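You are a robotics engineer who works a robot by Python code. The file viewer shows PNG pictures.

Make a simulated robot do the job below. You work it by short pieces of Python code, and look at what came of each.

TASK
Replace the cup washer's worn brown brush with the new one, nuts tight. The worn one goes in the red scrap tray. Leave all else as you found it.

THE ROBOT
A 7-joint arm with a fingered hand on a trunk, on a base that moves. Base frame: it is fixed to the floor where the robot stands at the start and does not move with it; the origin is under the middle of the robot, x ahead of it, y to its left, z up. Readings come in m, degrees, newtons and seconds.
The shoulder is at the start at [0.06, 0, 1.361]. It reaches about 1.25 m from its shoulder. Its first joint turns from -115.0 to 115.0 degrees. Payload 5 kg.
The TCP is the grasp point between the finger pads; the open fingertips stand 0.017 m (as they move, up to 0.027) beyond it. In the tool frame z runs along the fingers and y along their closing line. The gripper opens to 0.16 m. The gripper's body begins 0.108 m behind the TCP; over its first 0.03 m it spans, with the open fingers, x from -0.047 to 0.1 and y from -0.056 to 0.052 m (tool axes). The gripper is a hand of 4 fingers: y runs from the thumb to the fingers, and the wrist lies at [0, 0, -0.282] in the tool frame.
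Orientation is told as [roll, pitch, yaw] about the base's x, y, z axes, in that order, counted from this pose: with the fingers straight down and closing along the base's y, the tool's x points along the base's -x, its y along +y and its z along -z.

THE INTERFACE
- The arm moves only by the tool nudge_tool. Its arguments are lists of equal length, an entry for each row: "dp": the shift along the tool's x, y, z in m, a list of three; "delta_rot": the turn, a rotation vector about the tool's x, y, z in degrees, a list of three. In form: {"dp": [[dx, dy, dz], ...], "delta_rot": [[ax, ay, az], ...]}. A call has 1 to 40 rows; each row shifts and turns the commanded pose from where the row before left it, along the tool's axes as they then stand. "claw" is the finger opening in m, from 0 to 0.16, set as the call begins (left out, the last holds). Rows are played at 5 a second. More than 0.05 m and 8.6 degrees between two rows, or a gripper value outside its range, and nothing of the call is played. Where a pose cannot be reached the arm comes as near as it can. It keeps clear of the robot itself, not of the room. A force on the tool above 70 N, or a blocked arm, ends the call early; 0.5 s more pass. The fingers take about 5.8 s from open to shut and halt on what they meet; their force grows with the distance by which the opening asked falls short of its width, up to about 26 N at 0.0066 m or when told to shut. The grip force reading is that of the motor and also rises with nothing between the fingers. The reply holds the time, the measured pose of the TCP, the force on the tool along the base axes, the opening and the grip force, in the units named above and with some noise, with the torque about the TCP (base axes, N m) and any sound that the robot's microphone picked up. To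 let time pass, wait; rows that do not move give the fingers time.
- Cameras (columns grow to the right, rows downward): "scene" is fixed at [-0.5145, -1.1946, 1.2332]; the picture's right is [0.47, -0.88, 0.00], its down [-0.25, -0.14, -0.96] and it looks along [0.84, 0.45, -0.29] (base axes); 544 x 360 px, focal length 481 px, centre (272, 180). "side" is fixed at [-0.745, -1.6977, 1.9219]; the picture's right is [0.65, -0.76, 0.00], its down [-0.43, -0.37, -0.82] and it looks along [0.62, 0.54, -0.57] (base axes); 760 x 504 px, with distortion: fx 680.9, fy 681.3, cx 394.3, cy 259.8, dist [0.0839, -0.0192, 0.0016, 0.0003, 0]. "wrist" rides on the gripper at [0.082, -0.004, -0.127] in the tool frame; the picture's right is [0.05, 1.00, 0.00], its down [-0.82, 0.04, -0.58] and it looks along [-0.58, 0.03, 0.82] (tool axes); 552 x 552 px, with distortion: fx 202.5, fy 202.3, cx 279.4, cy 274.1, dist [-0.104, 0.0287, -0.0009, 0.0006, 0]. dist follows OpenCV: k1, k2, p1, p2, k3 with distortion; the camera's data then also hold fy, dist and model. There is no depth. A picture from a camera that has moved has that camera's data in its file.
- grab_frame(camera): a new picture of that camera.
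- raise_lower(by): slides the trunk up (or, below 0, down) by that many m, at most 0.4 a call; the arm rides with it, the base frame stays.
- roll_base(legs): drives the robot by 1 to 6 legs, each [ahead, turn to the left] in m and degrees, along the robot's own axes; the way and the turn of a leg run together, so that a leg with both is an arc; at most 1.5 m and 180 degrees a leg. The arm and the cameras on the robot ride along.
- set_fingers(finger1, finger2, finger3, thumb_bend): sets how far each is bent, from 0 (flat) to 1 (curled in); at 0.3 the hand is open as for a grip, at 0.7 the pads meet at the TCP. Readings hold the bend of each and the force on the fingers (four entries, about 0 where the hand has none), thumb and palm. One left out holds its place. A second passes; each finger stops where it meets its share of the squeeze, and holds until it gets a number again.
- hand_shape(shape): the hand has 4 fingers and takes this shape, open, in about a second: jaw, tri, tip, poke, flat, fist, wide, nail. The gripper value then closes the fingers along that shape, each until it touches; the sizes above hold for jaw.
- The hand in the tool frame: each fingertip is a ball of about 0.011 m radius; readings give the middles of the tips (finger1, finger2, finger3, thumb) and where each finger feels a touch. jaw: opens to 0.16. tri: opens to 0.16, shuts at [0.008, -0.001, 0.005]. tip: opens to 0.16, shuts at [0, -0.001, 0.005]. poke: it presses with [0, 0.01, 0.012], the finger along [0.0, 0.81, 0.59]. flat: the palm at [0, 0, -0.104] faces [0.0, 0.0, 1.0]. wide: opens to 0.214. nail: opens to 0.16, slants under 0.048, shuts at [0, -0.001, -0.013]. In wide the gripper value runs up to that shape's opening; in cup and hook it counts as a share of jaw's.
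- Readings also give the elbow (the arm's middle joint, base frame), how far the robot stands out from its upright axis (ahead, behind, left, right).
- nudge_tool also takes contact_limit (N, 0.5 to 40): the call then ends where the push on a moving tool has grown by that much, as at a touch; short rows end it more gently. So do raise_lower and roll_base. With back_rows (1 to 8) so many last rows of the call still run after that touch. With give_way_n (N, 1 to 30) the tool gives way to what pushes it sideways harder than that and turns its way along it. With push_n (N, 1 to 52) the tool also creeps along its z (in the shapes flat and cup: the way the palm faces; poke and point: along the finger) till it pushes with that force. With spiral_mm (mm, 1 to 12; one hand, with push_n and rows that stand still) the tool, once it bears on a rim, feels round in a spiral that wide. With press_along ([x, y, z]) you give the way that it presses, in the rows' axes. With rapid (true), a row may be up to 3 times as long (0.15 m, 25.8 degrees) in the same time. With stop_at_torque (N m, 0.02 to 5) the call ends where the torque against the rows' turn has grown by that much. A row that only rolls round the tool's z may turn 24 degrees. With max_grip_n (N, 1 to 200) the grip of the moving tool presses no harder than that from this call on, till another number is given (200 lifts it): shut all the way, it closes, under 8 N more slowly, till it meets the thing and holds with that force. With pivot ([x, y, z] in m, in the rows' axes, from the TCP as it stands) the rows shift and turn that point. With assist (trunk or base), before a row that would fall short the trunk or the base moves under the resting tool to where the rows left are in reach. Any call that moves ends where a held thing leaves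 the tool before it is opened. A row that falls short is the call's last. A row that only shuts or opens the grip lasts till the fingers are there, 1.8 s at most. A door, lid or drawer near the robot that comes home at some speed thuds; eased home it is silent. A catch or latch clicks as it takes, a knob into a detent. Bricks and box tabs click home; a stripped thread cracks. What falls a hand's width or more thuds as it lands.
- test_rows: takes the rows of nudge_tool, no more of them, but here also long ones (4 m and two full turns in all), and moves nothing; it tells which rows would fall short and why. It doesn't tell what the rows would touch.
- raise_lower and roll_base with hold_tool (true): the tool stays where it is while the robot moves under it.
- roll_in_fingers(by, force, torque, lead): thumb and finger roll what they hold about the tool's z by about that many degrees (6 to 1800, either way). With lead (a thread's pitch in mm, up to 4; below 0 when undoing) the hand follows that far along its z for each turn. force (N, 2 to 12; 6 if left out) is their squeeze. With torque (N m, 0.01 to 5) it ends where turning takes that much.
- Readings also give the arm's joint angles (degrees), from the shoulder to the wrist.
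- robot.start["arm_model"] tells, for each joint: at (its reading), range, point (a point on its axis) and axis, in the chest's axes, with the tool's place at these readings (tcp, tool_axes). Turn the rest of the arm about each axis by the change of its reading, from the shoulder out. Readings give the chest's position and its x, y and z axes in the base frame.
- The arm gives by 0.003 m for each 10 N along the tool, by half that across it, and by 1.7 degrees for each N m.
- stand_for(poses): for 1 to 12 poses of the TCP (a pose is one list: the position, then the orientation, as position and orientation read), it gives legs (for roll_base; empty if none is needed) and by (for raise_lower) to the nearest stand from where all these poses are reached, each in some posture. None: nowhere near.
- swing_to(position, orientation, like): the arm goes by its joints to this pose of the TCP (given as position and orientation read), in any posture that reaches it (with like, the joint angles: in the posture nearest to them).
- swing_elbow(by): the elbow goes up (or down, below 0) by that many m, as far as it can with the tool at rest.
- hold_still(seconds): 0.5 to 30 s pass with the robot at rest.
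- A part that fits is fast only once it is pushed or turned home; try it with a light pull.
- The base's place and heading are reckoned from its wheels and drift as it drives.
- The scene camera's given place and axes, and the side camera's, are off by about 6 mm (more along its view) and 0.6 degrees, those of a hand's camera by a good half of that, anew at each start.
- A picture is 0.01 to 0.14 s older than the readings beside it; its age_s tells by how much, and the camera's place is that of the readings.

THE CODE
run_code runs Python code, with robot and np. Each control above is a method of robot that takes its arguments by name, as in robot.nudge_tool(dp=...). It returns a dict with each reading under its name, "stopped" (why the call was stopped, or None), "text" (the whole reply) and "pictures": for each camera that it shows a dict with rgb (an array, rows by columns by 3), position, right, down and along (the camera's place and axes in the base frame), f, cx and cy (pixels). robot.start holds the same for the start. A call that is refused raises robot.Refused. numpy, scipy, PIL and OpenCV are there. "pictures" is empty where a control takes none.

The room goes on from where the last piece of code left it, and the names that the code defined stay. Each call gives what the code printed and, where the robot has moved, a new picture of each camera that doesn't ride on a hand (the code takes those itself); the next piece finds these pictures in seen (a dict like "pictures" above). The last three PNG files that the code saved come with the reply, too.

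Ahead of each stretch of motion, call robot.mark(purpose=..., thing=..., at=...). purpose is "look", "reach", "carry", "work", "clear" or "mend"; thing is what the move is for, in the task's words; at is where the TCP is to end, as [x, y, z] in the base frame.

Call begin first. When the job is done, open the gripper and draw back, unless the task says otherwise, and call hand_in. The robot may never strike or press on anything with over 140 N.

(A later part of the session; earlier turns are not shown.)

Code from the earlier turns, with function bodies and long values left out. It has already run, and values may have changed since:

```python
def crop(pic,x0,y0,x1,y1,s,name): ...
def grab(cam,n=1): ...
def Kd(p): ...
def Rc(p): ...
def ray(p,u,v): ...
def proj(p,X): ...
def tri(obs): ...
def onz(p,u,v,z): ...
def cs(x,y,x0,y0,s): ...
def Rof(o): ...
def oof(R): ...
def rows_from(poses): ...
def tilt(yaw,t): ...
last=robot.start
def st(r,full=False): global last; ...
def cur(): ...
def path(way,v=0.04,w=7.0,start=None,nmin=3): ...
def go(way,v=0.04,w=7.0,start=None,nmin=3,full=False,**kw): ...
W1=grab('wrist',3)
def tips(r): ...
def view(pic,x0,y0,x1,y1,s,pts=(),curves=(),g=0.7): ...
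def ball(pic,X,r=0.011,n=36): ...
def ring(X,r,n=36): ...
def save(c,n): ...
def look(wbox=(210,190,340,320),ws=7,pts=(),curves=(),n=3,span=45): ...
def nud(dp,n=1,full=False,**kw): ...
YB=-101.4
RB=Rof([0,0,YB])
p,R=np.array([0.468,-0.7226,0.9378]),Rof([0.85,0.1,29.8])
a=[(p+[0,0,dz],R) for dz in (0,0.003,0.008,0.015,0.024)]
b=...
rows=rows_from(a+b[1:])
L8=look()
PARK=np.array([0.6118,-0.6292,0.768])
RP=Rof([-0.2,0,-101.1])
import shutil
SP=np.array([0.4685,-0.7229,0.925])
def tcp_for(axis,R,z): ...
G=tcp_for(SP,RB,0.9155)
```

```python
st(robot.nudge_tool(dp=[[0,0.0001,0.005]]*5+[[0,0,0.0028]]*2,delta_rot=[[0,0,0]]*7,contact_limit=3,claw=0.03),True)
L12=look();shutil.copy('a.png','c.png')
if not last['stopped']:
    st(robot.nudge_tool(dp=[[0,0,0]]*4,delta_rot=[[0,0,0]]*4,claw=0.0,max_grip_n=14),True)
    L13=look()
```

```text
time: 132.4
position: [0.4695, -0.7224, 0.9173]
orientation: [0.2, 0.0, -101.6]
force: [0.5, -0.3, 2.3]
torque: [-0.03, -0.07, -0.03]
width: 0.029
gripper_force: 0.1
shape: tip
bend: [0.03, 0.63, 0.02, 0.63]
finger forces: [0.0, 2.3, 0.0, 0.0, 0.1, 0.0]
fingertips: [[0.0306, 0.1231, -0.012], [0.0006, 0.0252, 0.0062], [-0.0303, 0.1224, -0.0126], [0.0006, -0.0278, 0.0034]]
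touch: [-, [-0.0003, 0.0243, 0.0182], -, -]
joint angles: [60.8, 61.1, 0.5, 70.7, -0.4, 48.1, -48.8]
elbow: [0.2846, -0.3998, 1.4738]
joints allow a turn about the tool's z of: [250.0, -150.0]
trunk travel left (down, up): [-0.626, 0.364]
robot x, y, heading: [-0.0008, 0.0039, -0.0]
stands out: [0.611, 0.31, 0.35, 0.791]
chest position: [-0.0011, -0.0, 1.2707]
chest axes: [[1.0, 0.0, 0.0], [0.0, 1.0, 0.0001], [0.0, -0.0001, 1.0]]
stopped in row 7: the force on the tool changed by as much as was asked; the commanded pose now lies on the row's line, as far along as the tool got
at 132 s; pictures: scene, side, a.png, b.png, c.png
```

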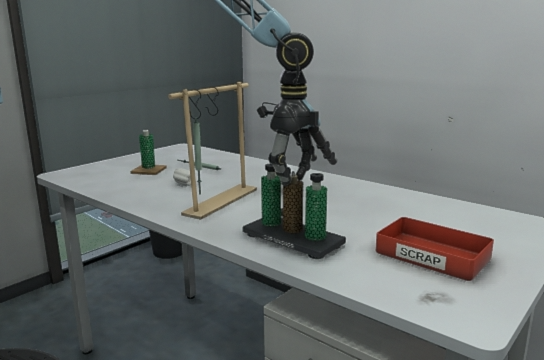

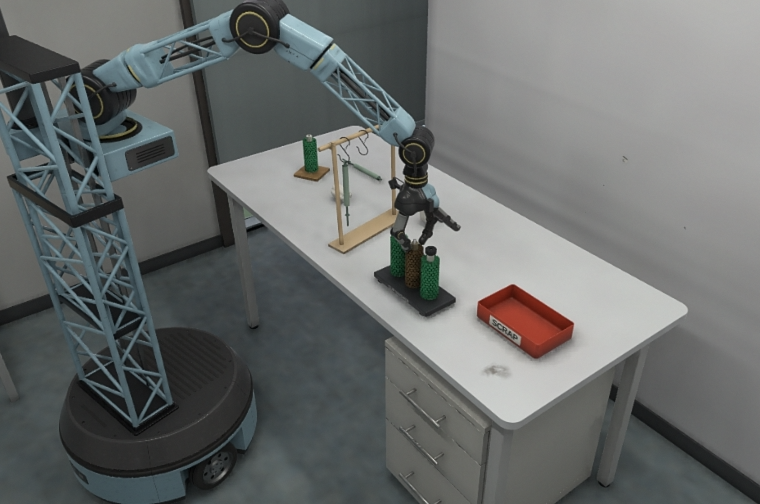

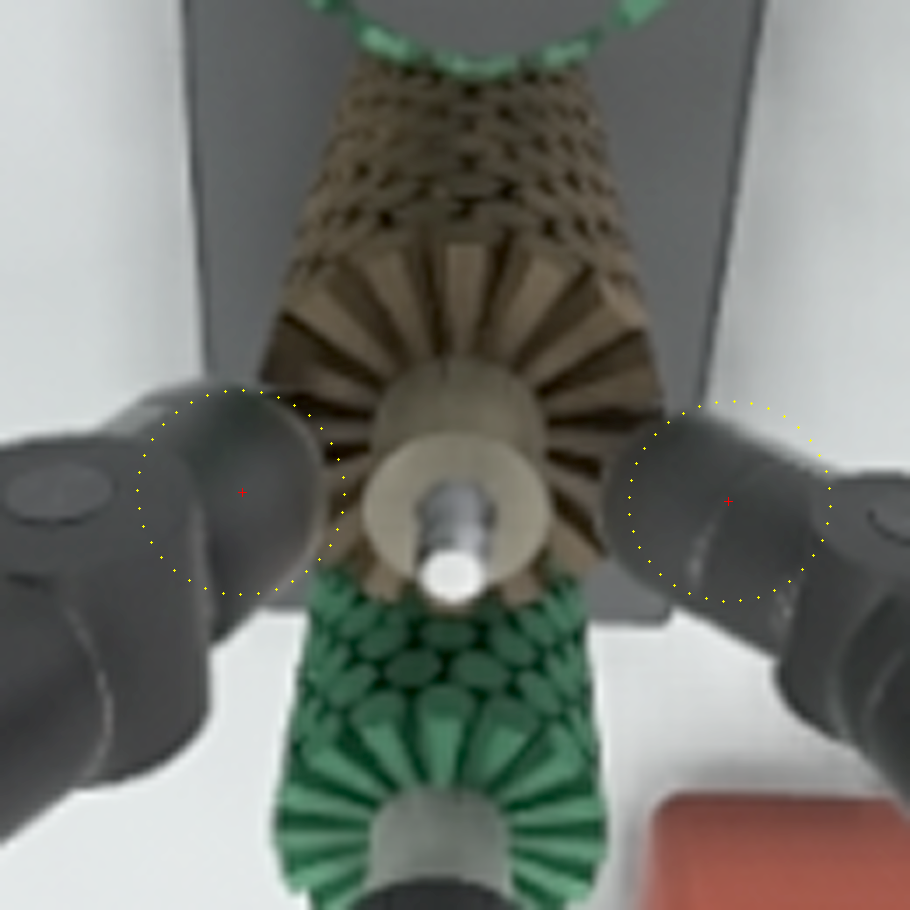

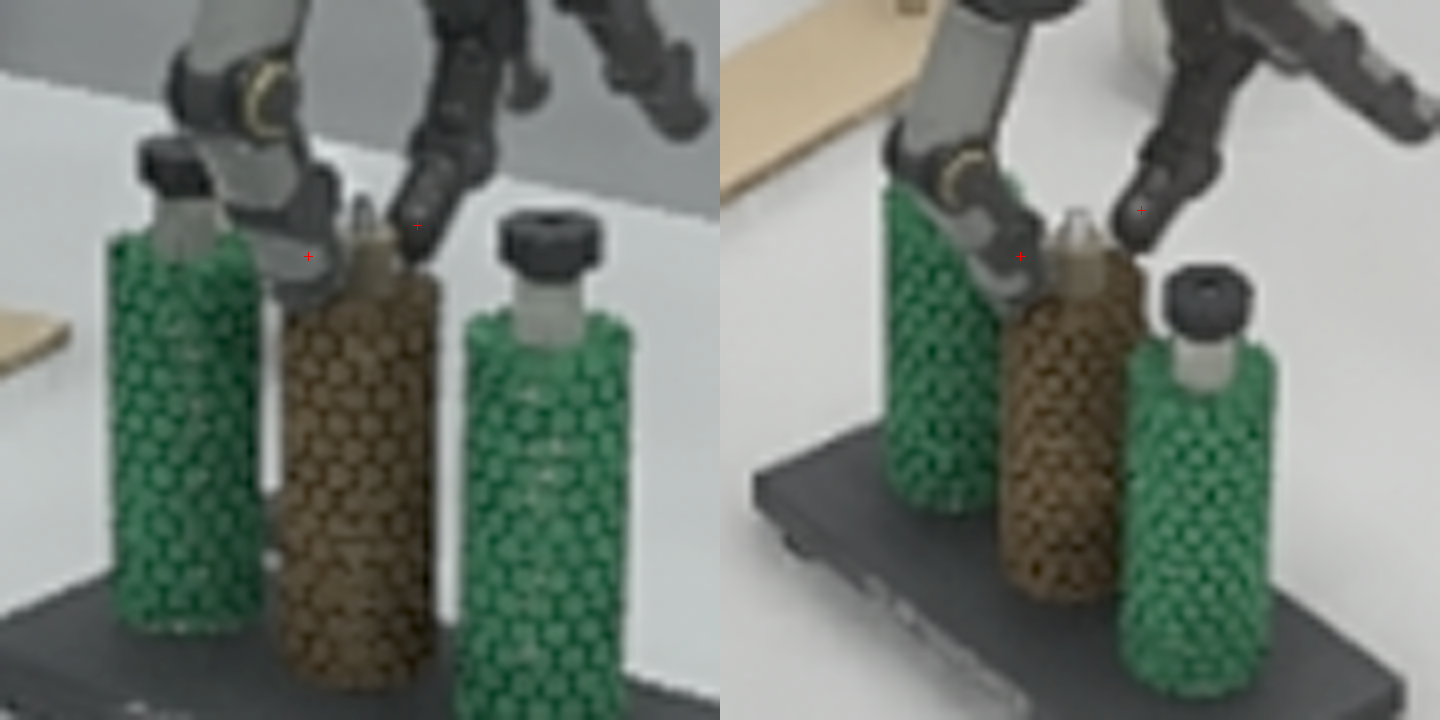

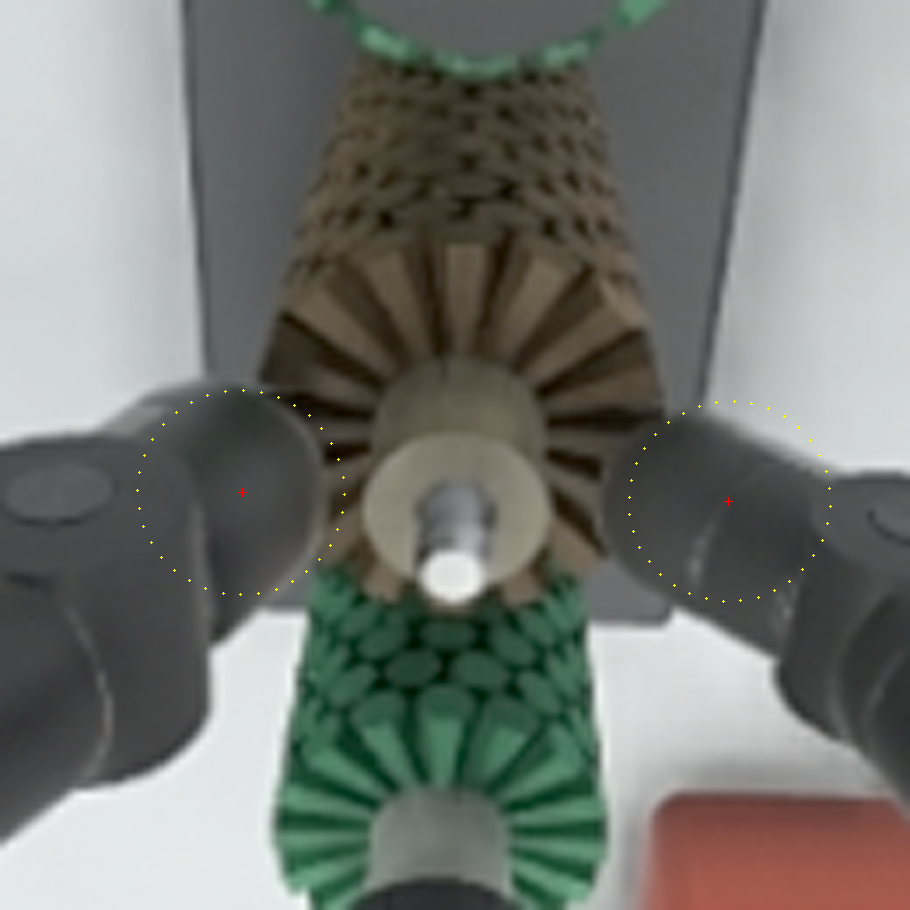

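```python
st(robot.nudge_tool(dp=[[0,0,0]]*3,delta_rot=[[0,0,0]]*3,claw=0.0,max_grip_n=14),True)
L13=look()
```

```text
time: 134.0
position: [0.469, -0.7223, 0.9171]
orientation: [-0.2, 0.1, -101.7]
force: [-1.3, 0.8, 1.7]
mean force: [-0.34, 0.0, 2.4]
torque: [0.07, 0.18, 0.01]
width: 0.0151
gripper_force: 14.0
shape: tip
bend: [0.14, 0.67, 0.18, 0.66]
finger forces: [0.0, 13.7, 0.0, 0.0, 13.8, 0.0]
fingertips: [[0.0303, 0.1099, -0.0032], [-0.0003, 0.0172, 0.0059], [-0.0301, 0.1043, 0.0015], [-0.0003, -0.0217, 0.0054]]
touch: [-, [0.0004, 0.0097, 0.007], -, [-0.0003, -0.0247, 0.0194]]
joint angles: [60.6, 61.2, 0.3, 70.5, -0.5, 48.5, -48.6]
elbow: [0.2823, -0.3983, 1.4699]
joints allow a turn about the tool's z of: [250.0, -150.0]
trunk travel left (down, up): [-0.626, 0.364]
robot x, y, heading: [-0.0008, 0.0039, -0.0]
stands out: [0.598, 0.31, 0.35, 0.791]
chest position: [-0.0011, -0.0, 1.2707]
chest axes: [[1.0, -0.0001, 0.0], [0.0001, 1.0, 0.0002], [0.0, -0.0002, 1.0]]
at 134 s; pictures: scene, side, a.png, b.png
```

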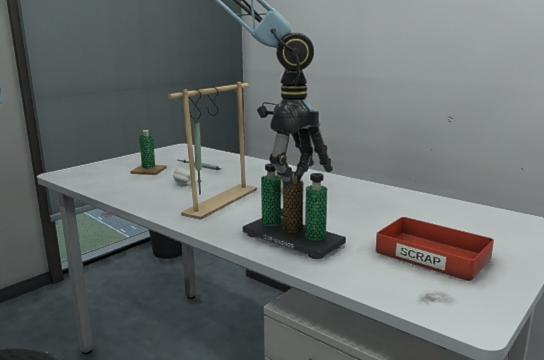

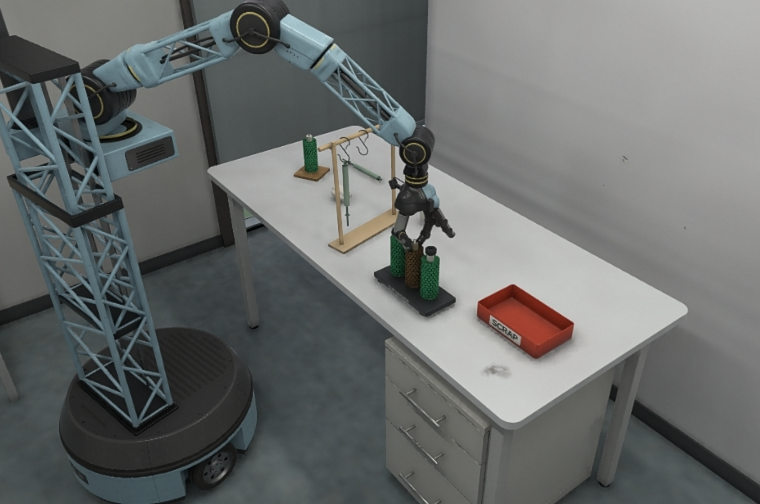

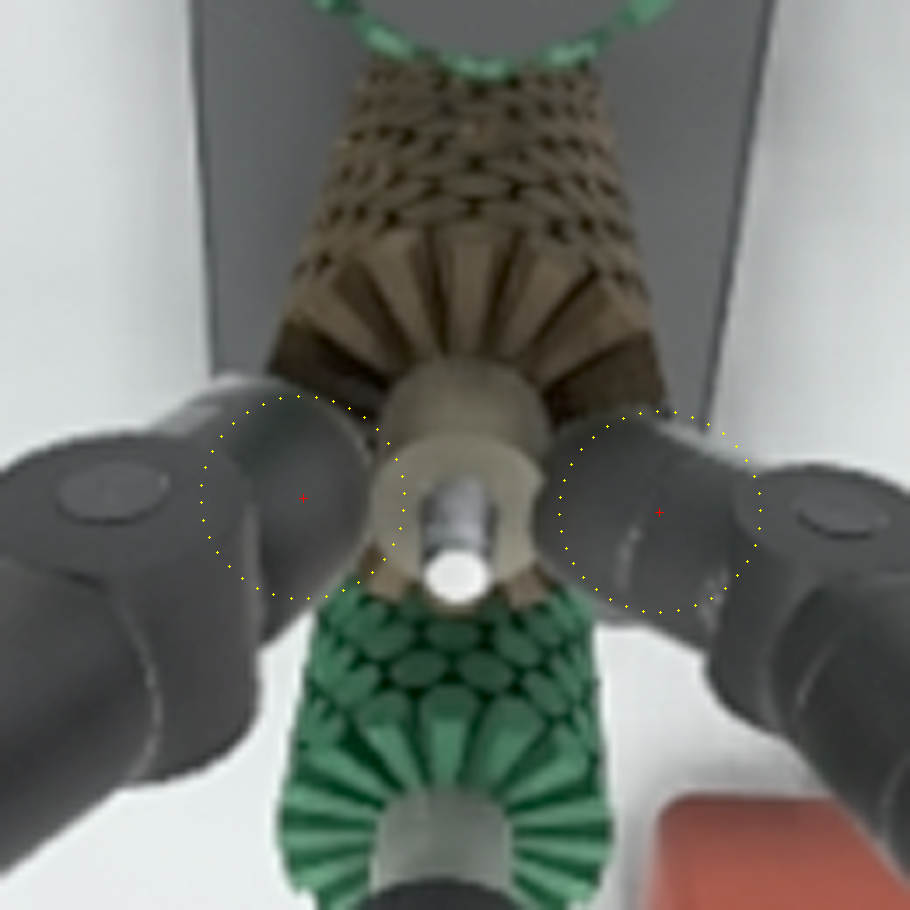

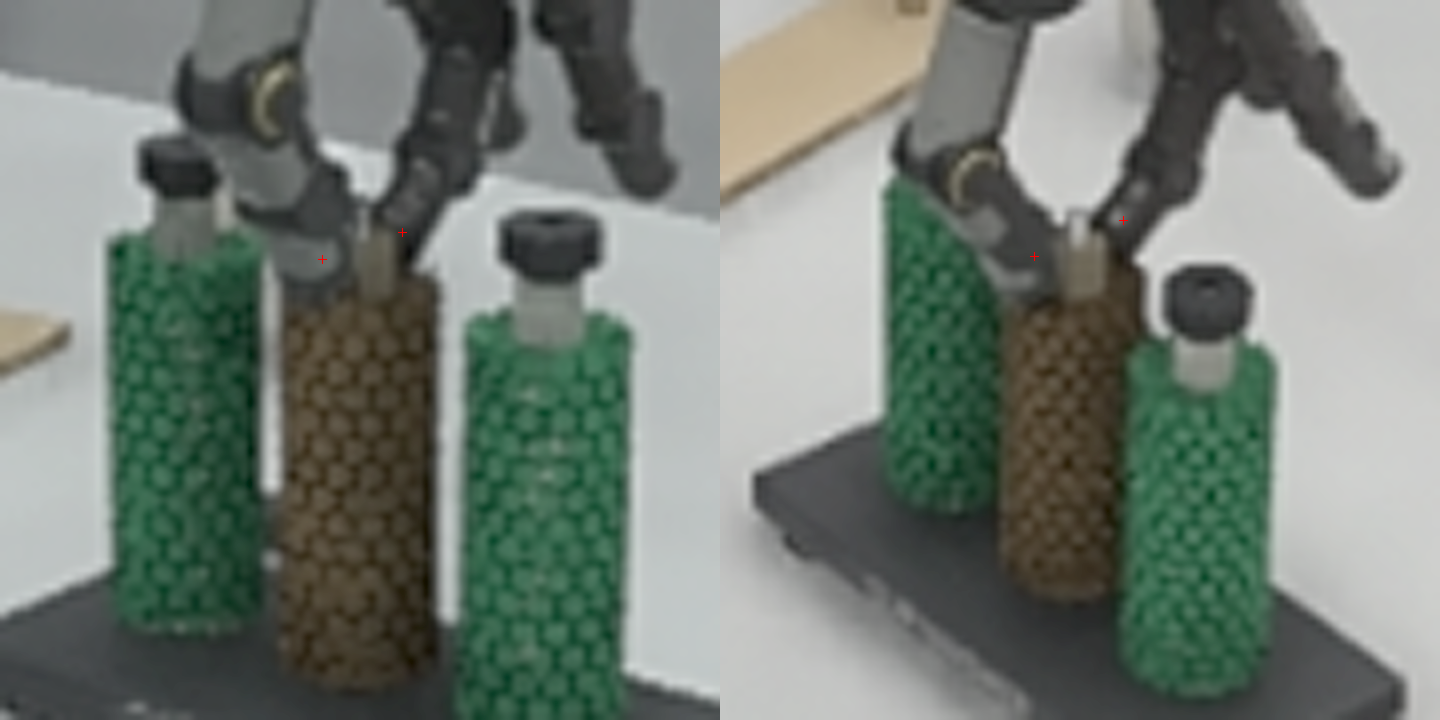

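```python
robot.mark(purpose='work',thing="the worn brown brush",at=[0.4693,-0.7226,1.09])
R=Rof([0.1,0.05,-101.6]);d=R.T@np.array([0,0,1.])
st(robot.nudge_tool(dp=[(d*s).tolist() for s in [0.004]+[0.005]*27],delta_rot=[[0,0,0]]*28,contact_limit=10),True)
W14=grab('wrist',4);S14=grab('scene',8);D14=grab('side',8);r14=last
save(view(W14,210,170,340,300,7),'a.png')
save(np.hstack([view(S14,255,100,335,210,8),view(D14,375,170,455,280,8)]),'b.png')
```

```text
time: 140.4
position: [0.4677, -0.7228, 1.0558]
orientation: [-0.1, 0.0, -101.6]
force: [-1.6, -0.4, -0.8]
torque: [0.06, 0.11, -0.01]
width: 0.0141
gripper_force: 13.7
shape: tip
bend: [0.15, 0.67, 0.15, 0.66]
finger forces: [0.0, 14.2, 0.0, 0.0, 13.6, 0.0]
fingertips: [[0.0299, 0.1077, -0.0013], [-0.0003, 0.0172, 0.0059], [-0.0301, 0.1077, -0.0012], [-0.0003, -0.0217, 0.0054]]
touch: [-, [0.0, 0.0102, 0.0082], -, [0.0002, -0.0239, 0.0187]]
joint angles: [60.8, 51.6, 0.3, 70.6, -0.4, 57.9, -48.8]
elbow: [0.264, -0.3643, 1.5444]
joints allow a turn about the tool's z of: [250.0, -150.0]
trunk travel left (down, up): [-0.626, 0.364]
robot x, y, heading: [-0.0008, 0.0039, -0.0]
stands out: [0.596, 0.31, 0.35, 0.79]
chest position: [-0.0011, -0.0001, 1.2707]
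chest axes: [[1.0, 0.0, 0.0], [0.0, 1.0, 0.0002], [0.0, -0.0002, 1.0]]
at 140 s; pictures: scene, side, a.png, b.png
```

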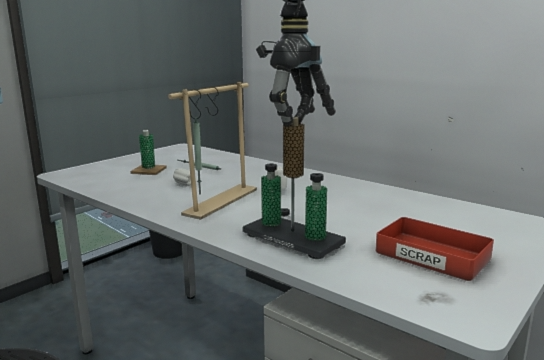

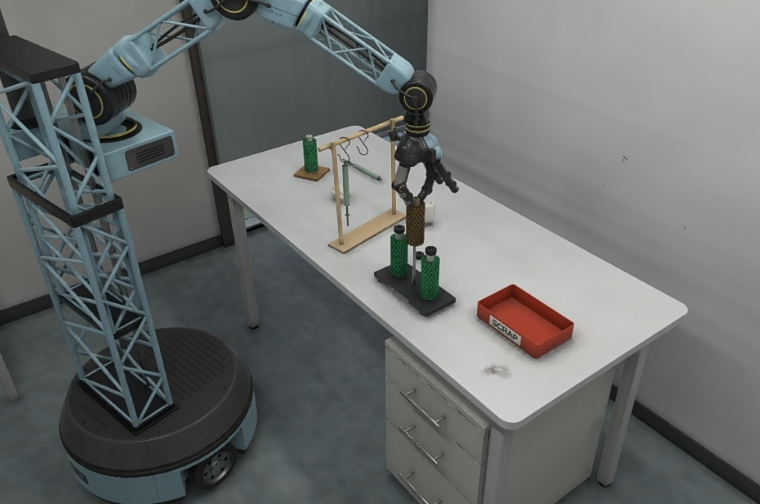

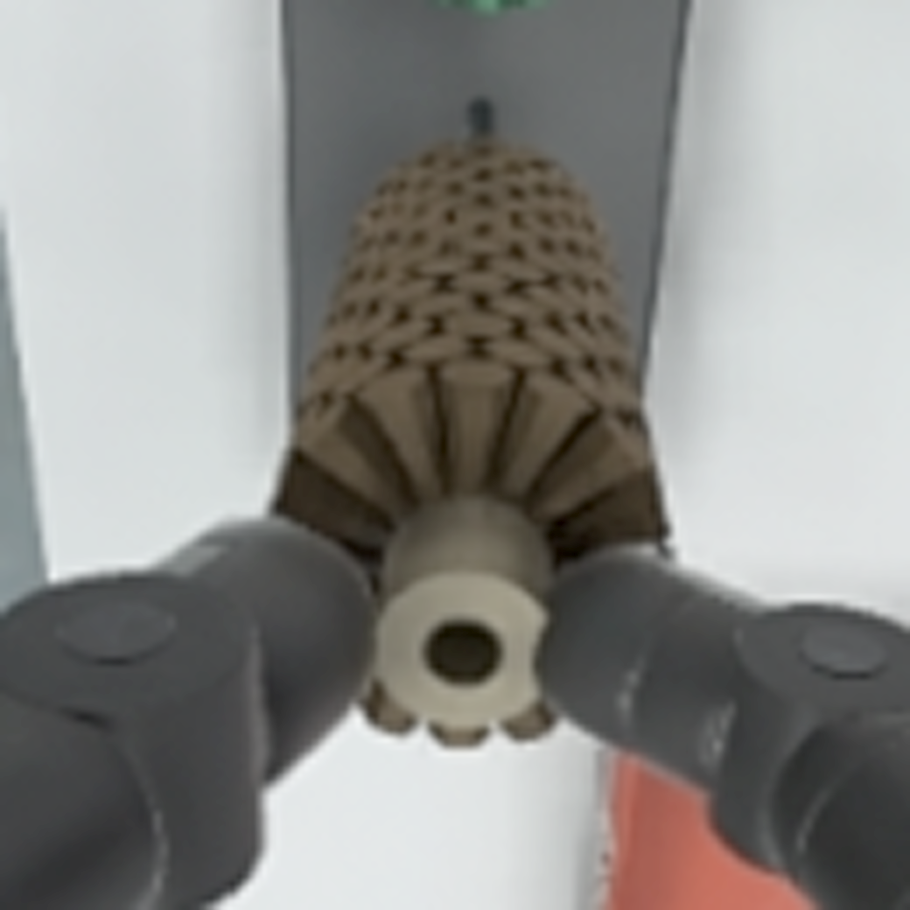

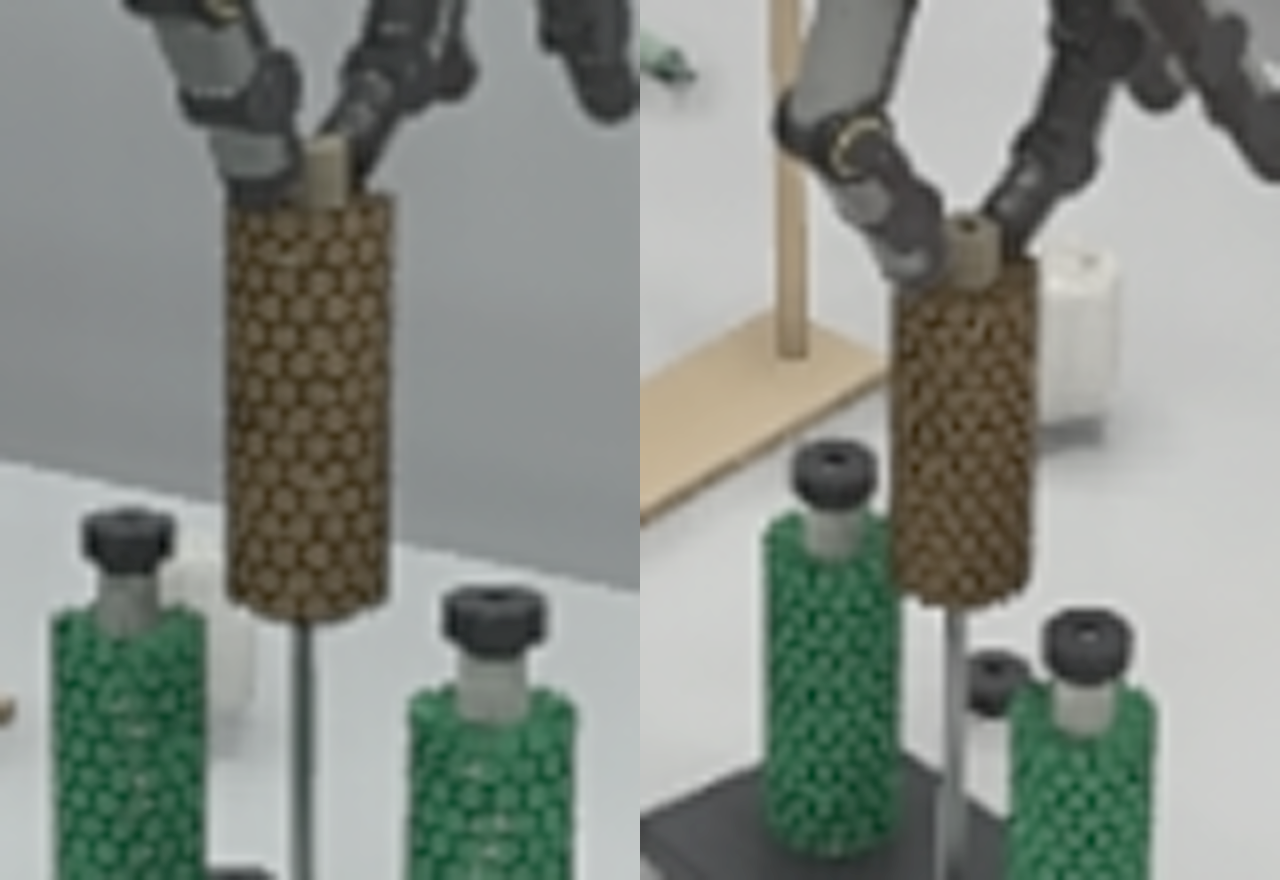

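```python
RT=tilt(-90,-50);print(RT)
p,R=np.array([0.468,-0.7228,1.0558]),Rof([0,0,-101.6])
a=[(p+[0,0,dz],R) for dz in (0,0.005,0.012,0.021,0.032)]
b=path([([0.478,-0.735,1.11],Rof([0,0,-101])),([0.515,-0.82,1.10],tilt(-96,-16)),([0.533,-0.935,1.01],tilt(-91,-40)),([0.535,-0.995,0.90],RT)],v=0.025,w=4.5,start=a[-1])
rows=rows_from(a+b[1:]);print(len(rows['dp']))
print(robot.test_rows(**rows_from(a+b[1:]+[([0.535,-0.995,0.86],RT),([0.535,-0.975,0.825],RT)]))['text'])
save(view(W14,0,0,552,552,2,[[0.4945,-0.924,.8],[0.619,-0.951,.8],[0.578,-1.158,.8],[0.450,-1.130,.8]],g=1),'a.png')
for u in [(290,93),(476,106)]: print(onz(W1,*cs(*u,0,0,2),0.80))
```

```text
[[-0.      1.      0.    ]
 [ 0.6428  0.     -0.766 ]
 [-0.766   0.     -0.6428]]
23
every row is in reach
fingertips at the last pose, as now bent (base frame): [[0.644, -0.955, 0.802], [0.553, -0.979, 0.82], [0.644, -0.993, 0.848], [0.514, -0.979, 0.821]]
[ 0.623  -0.9482  0.8   ]
[ 0.4918 -0.9224  0.8   ]
at 140 s; pictures: scene, side, a.png
```

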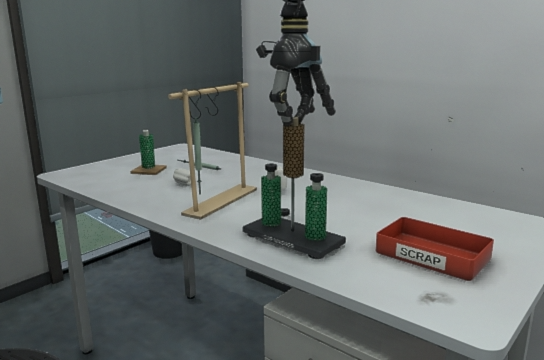

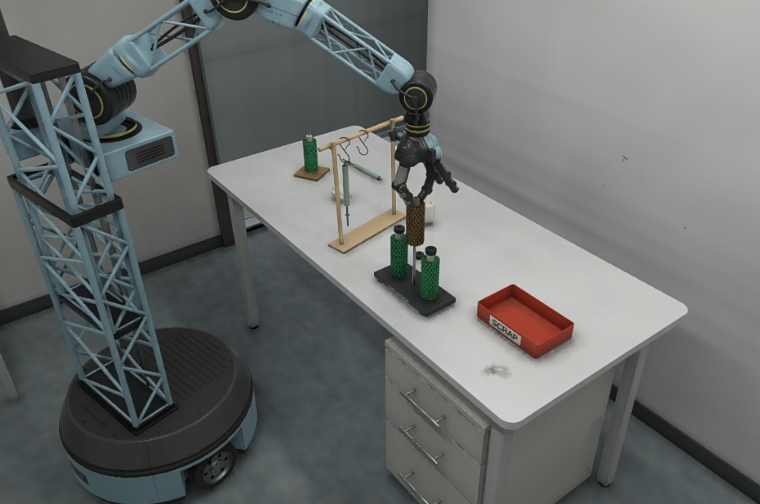

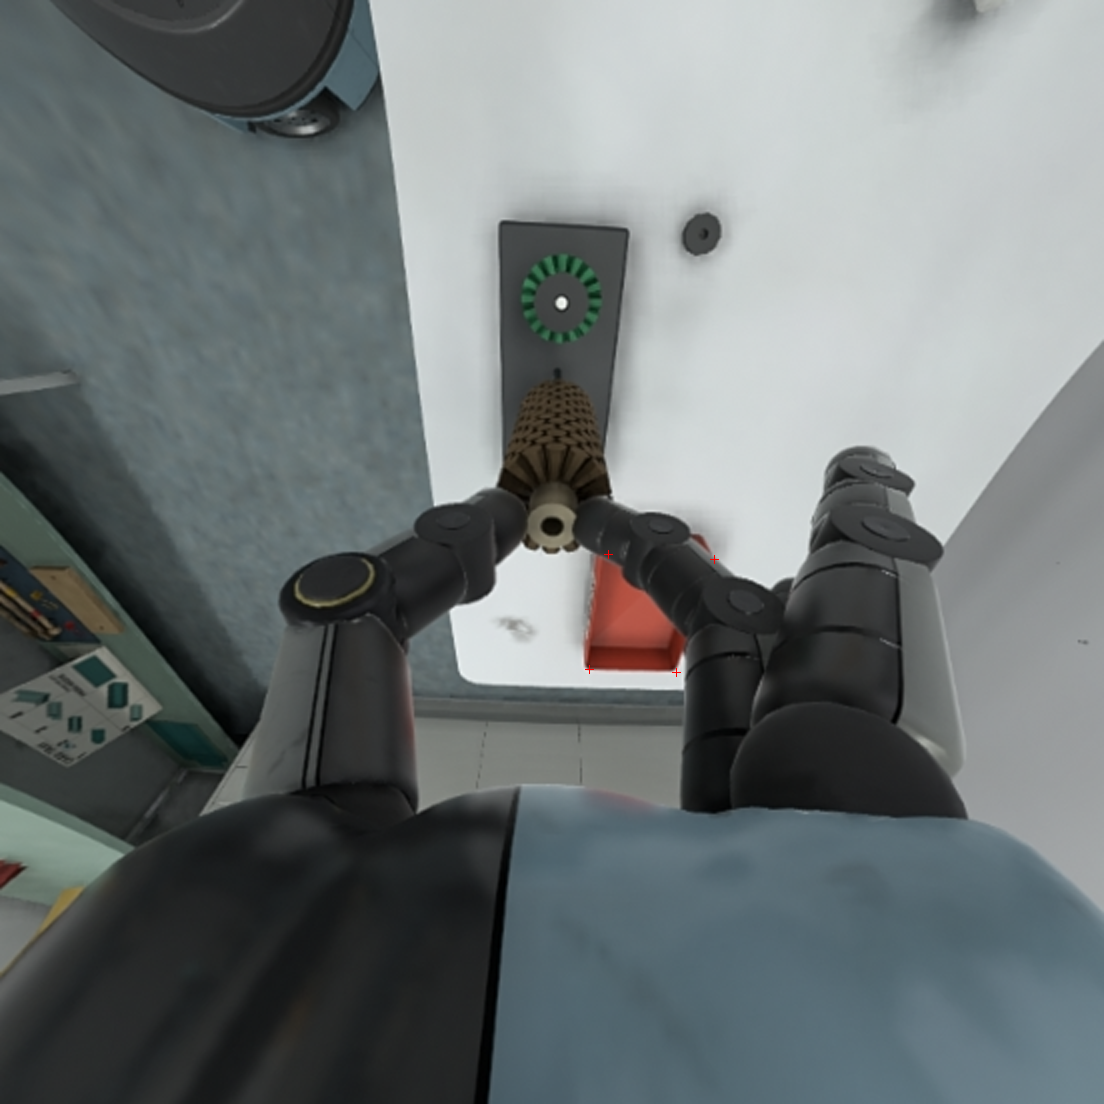

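```python
robot.mark(purpose='carry',thing="the worn brown brush",at=[0.535,-0.975,0.825])
st(robot.nudge_tool(**rows),True)
def wide():
    W=grab('wrist',2);S=grab('scene',3);D=grab('side',3)
    save(view(W,0,0,552,552,2,g=1),'a.png');save(view(S,230,100,510,300,4,g=1),'b.png');save(view(D,340,160,600,370,4,g=1),'c.png');return W,S,D,last
L15=wide()
```

```text
time: 145.5
position: [0.5371, -0.9939, 0.8984]
orientation: [0.5, -49.8, -90.5]
force: [-0.5, 0.0, -0.4]
torque: [-0.01, -0.02, 0.03]
width: 0.0131
gripper_force: 14.1
shape: tip
bend: [0.15, 0.67, 0.15, 0.67]
finger forces: [0.0, 13.8, 0.0, 0.0, 16.0, 0.1]
fingertips: [[0.0299, 0.1077, -0.0013], [-0.0003, 0.0172, 0.0059], [-0.0301, 0.1077, -0.0012], [0.0, -0.0194, 0.0036]]
touch: [-, [-0.0005, 0.0104, 0.0063], -, [0.0008, -0.0114, 0.0054]]
joint angles: [49.3, 84.9, -28.5, 40.0, -18.5, 19.4, -26.5]
elbow: [0.3709, -0.3942, 1.2768]
joints allow a turn about the tool's z of: [240.0, -160.0]
trunk travel left (down, up): [-0.626, 0.364]
robot x, y, heading: [-0.0008, 0.0039, -0.0]
stands out: [0.659, 0.31, 0.35, 1.031]
chest position: [-0.0011, -0.0003, 1.2707]
chest axes: [[1.0, 0.0, 0.0], [0.0, 1.0, 0.0004], [0.0, -0.0004, 1.0]]
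at 145 s; pictures: scene, side, a.png, b.png, c.png
```

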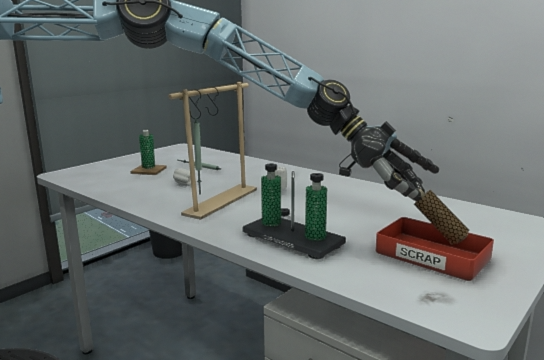

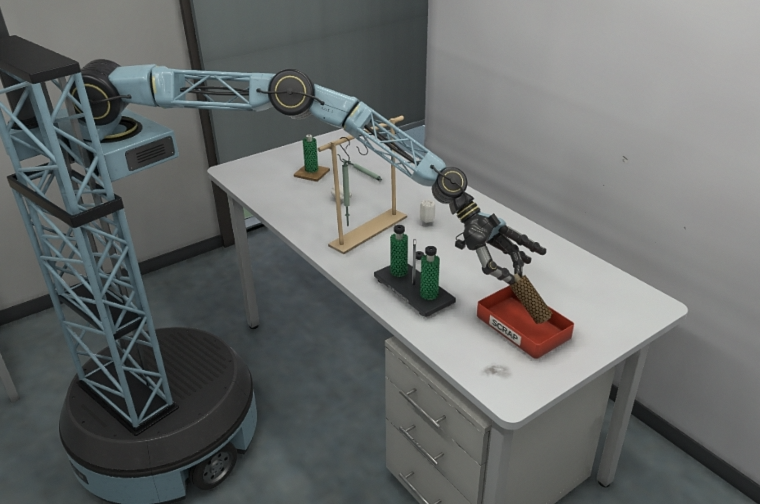

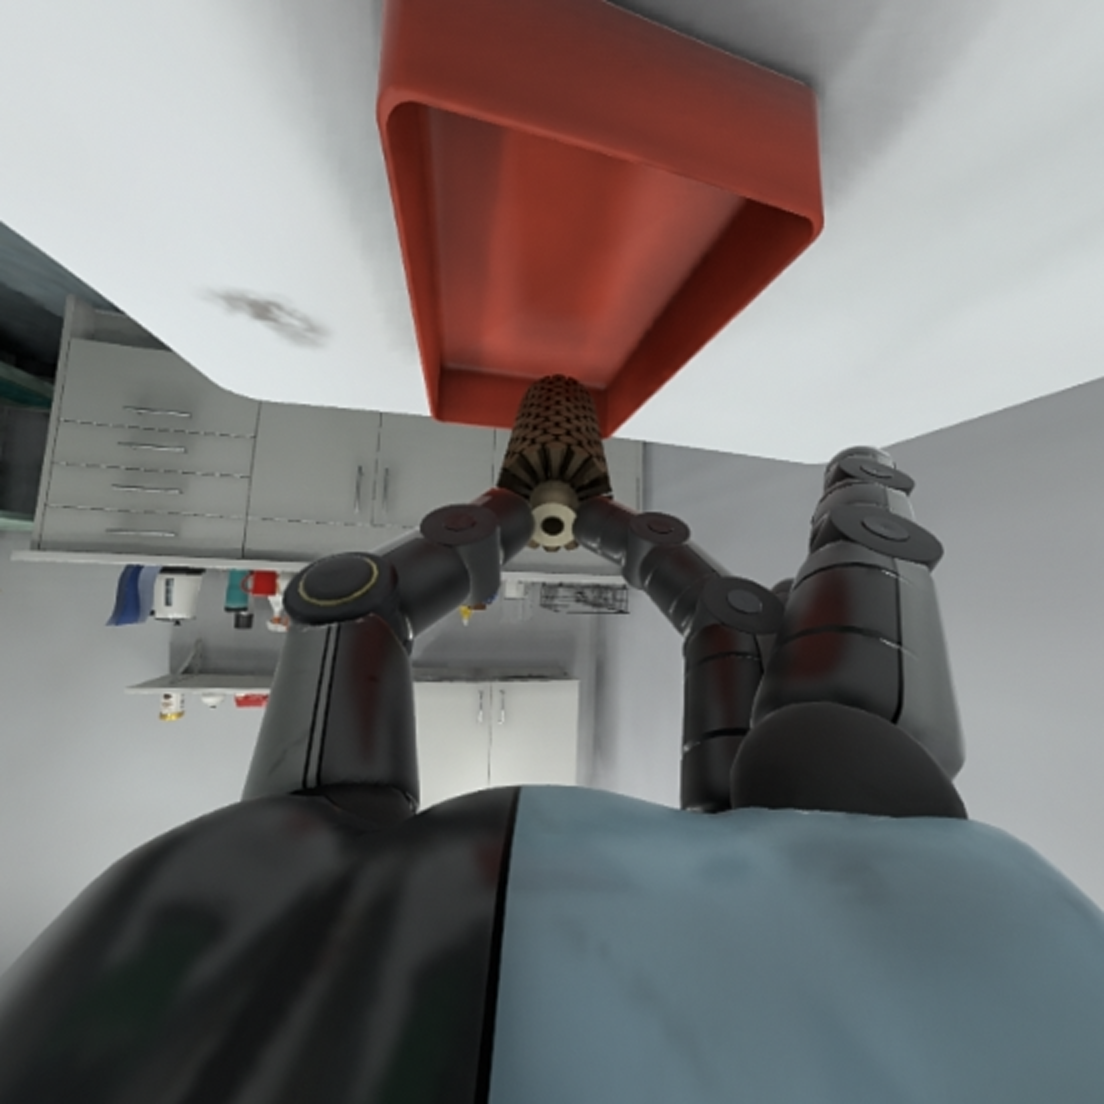

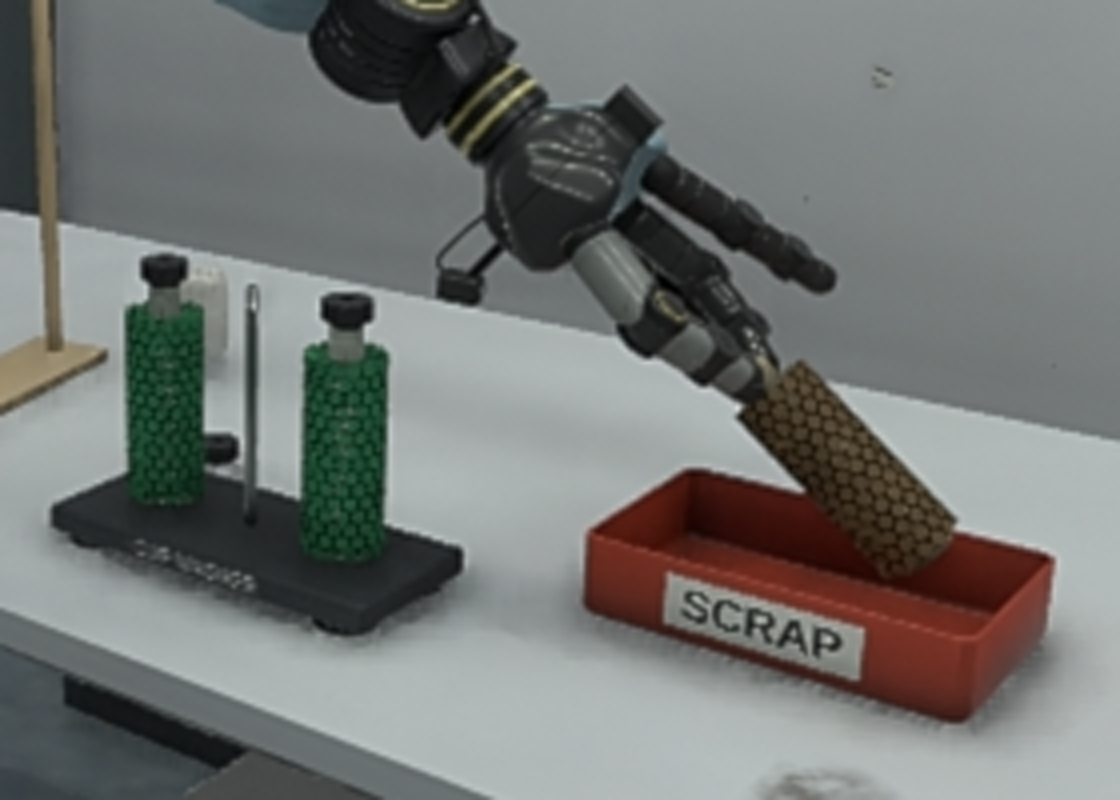

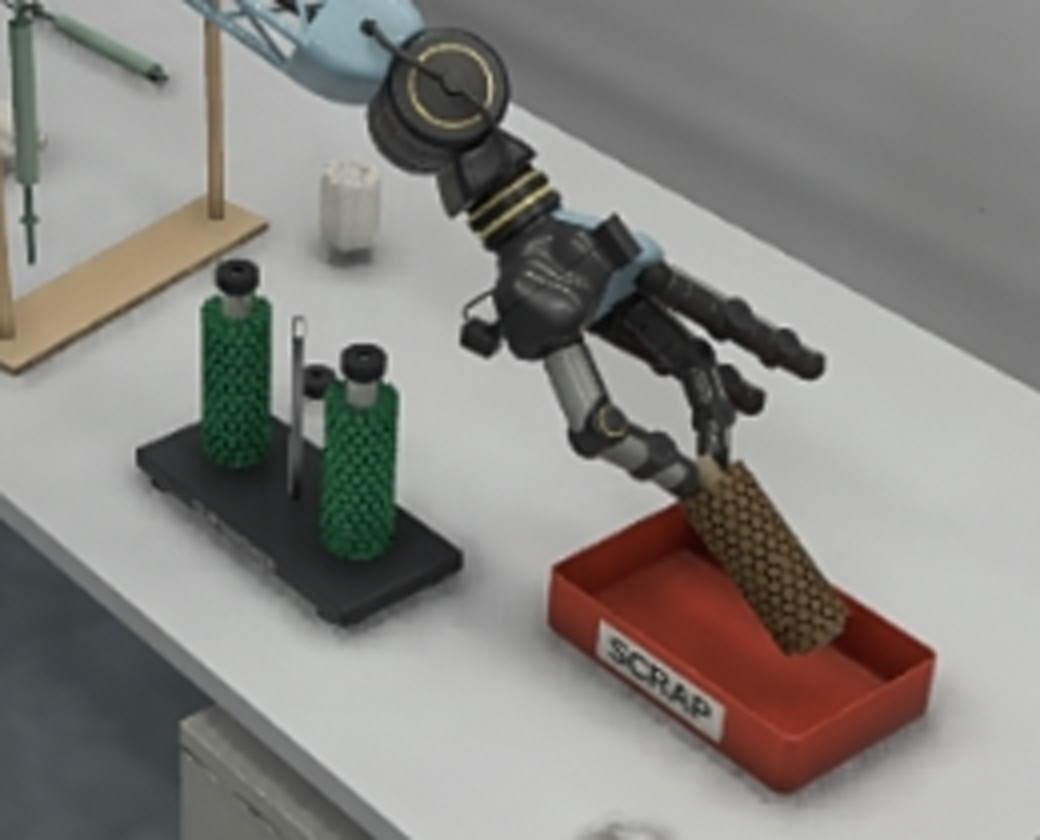

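```python
p,R=cur()
go([([0.536,-0.993,0.861],R),([0.536,-0.984,0.846],R),([0.536,-0.977,0.828],R)],v=0.005,contact_limit=6,max_grip_n=8,full=True)
L16=wide()
```

```text
time: 149.4
position: [0.5344, -0.9792, 0.8286]
orientation: [0.6, -50.0, -90.5]
force: [0.4, -0.3, 1.2]
torque: [-0.09, 0.0, 0.01]
width: 0.0142
gripper_force: 7.5
shape: tip
bend: [0.15, 0.67, 0.15, 0.67]
finger forces: [0.0, 10.9, 0.0, 0.1, 10.5, 0.0]
fingertips: [[0.0299, 0.1077, -0.0013], [-0.0003, 0.0172, 0.0059], [-0.0301, 0.1077, -0.0012], [0.0009, -0.0201, 0.0044]]
touch: [-, [-0.0023, 0.0111, 0.0091], -, [-0.0017, -0.0127, 0.0082]]
joint angles: [47.9, 90.6, -32.4, 38.6, -18.3, 16.9, -20.8]
elbow: [0.3777, -0.3863, 1.2284]
joints allow a turn about the tool's z of: [230.0, -170.0]
trunk travel left (down, up): [-0.626, 0.364]
robot x, y, heading: [-0.0008, 0.0039, -0.0]
stands out: [0.657, 0.31, 0.35, 1.015]
chest position: [-0.0011, -0.0002, 1.2707]
chest axes: [[1.0, 0.0, 0.0], [0.0, 1.0, 0.0003], [0.0, -0.0003, 1.0]]
at 149 s; pictures: scene, side, a.png, b.png, c.png
```

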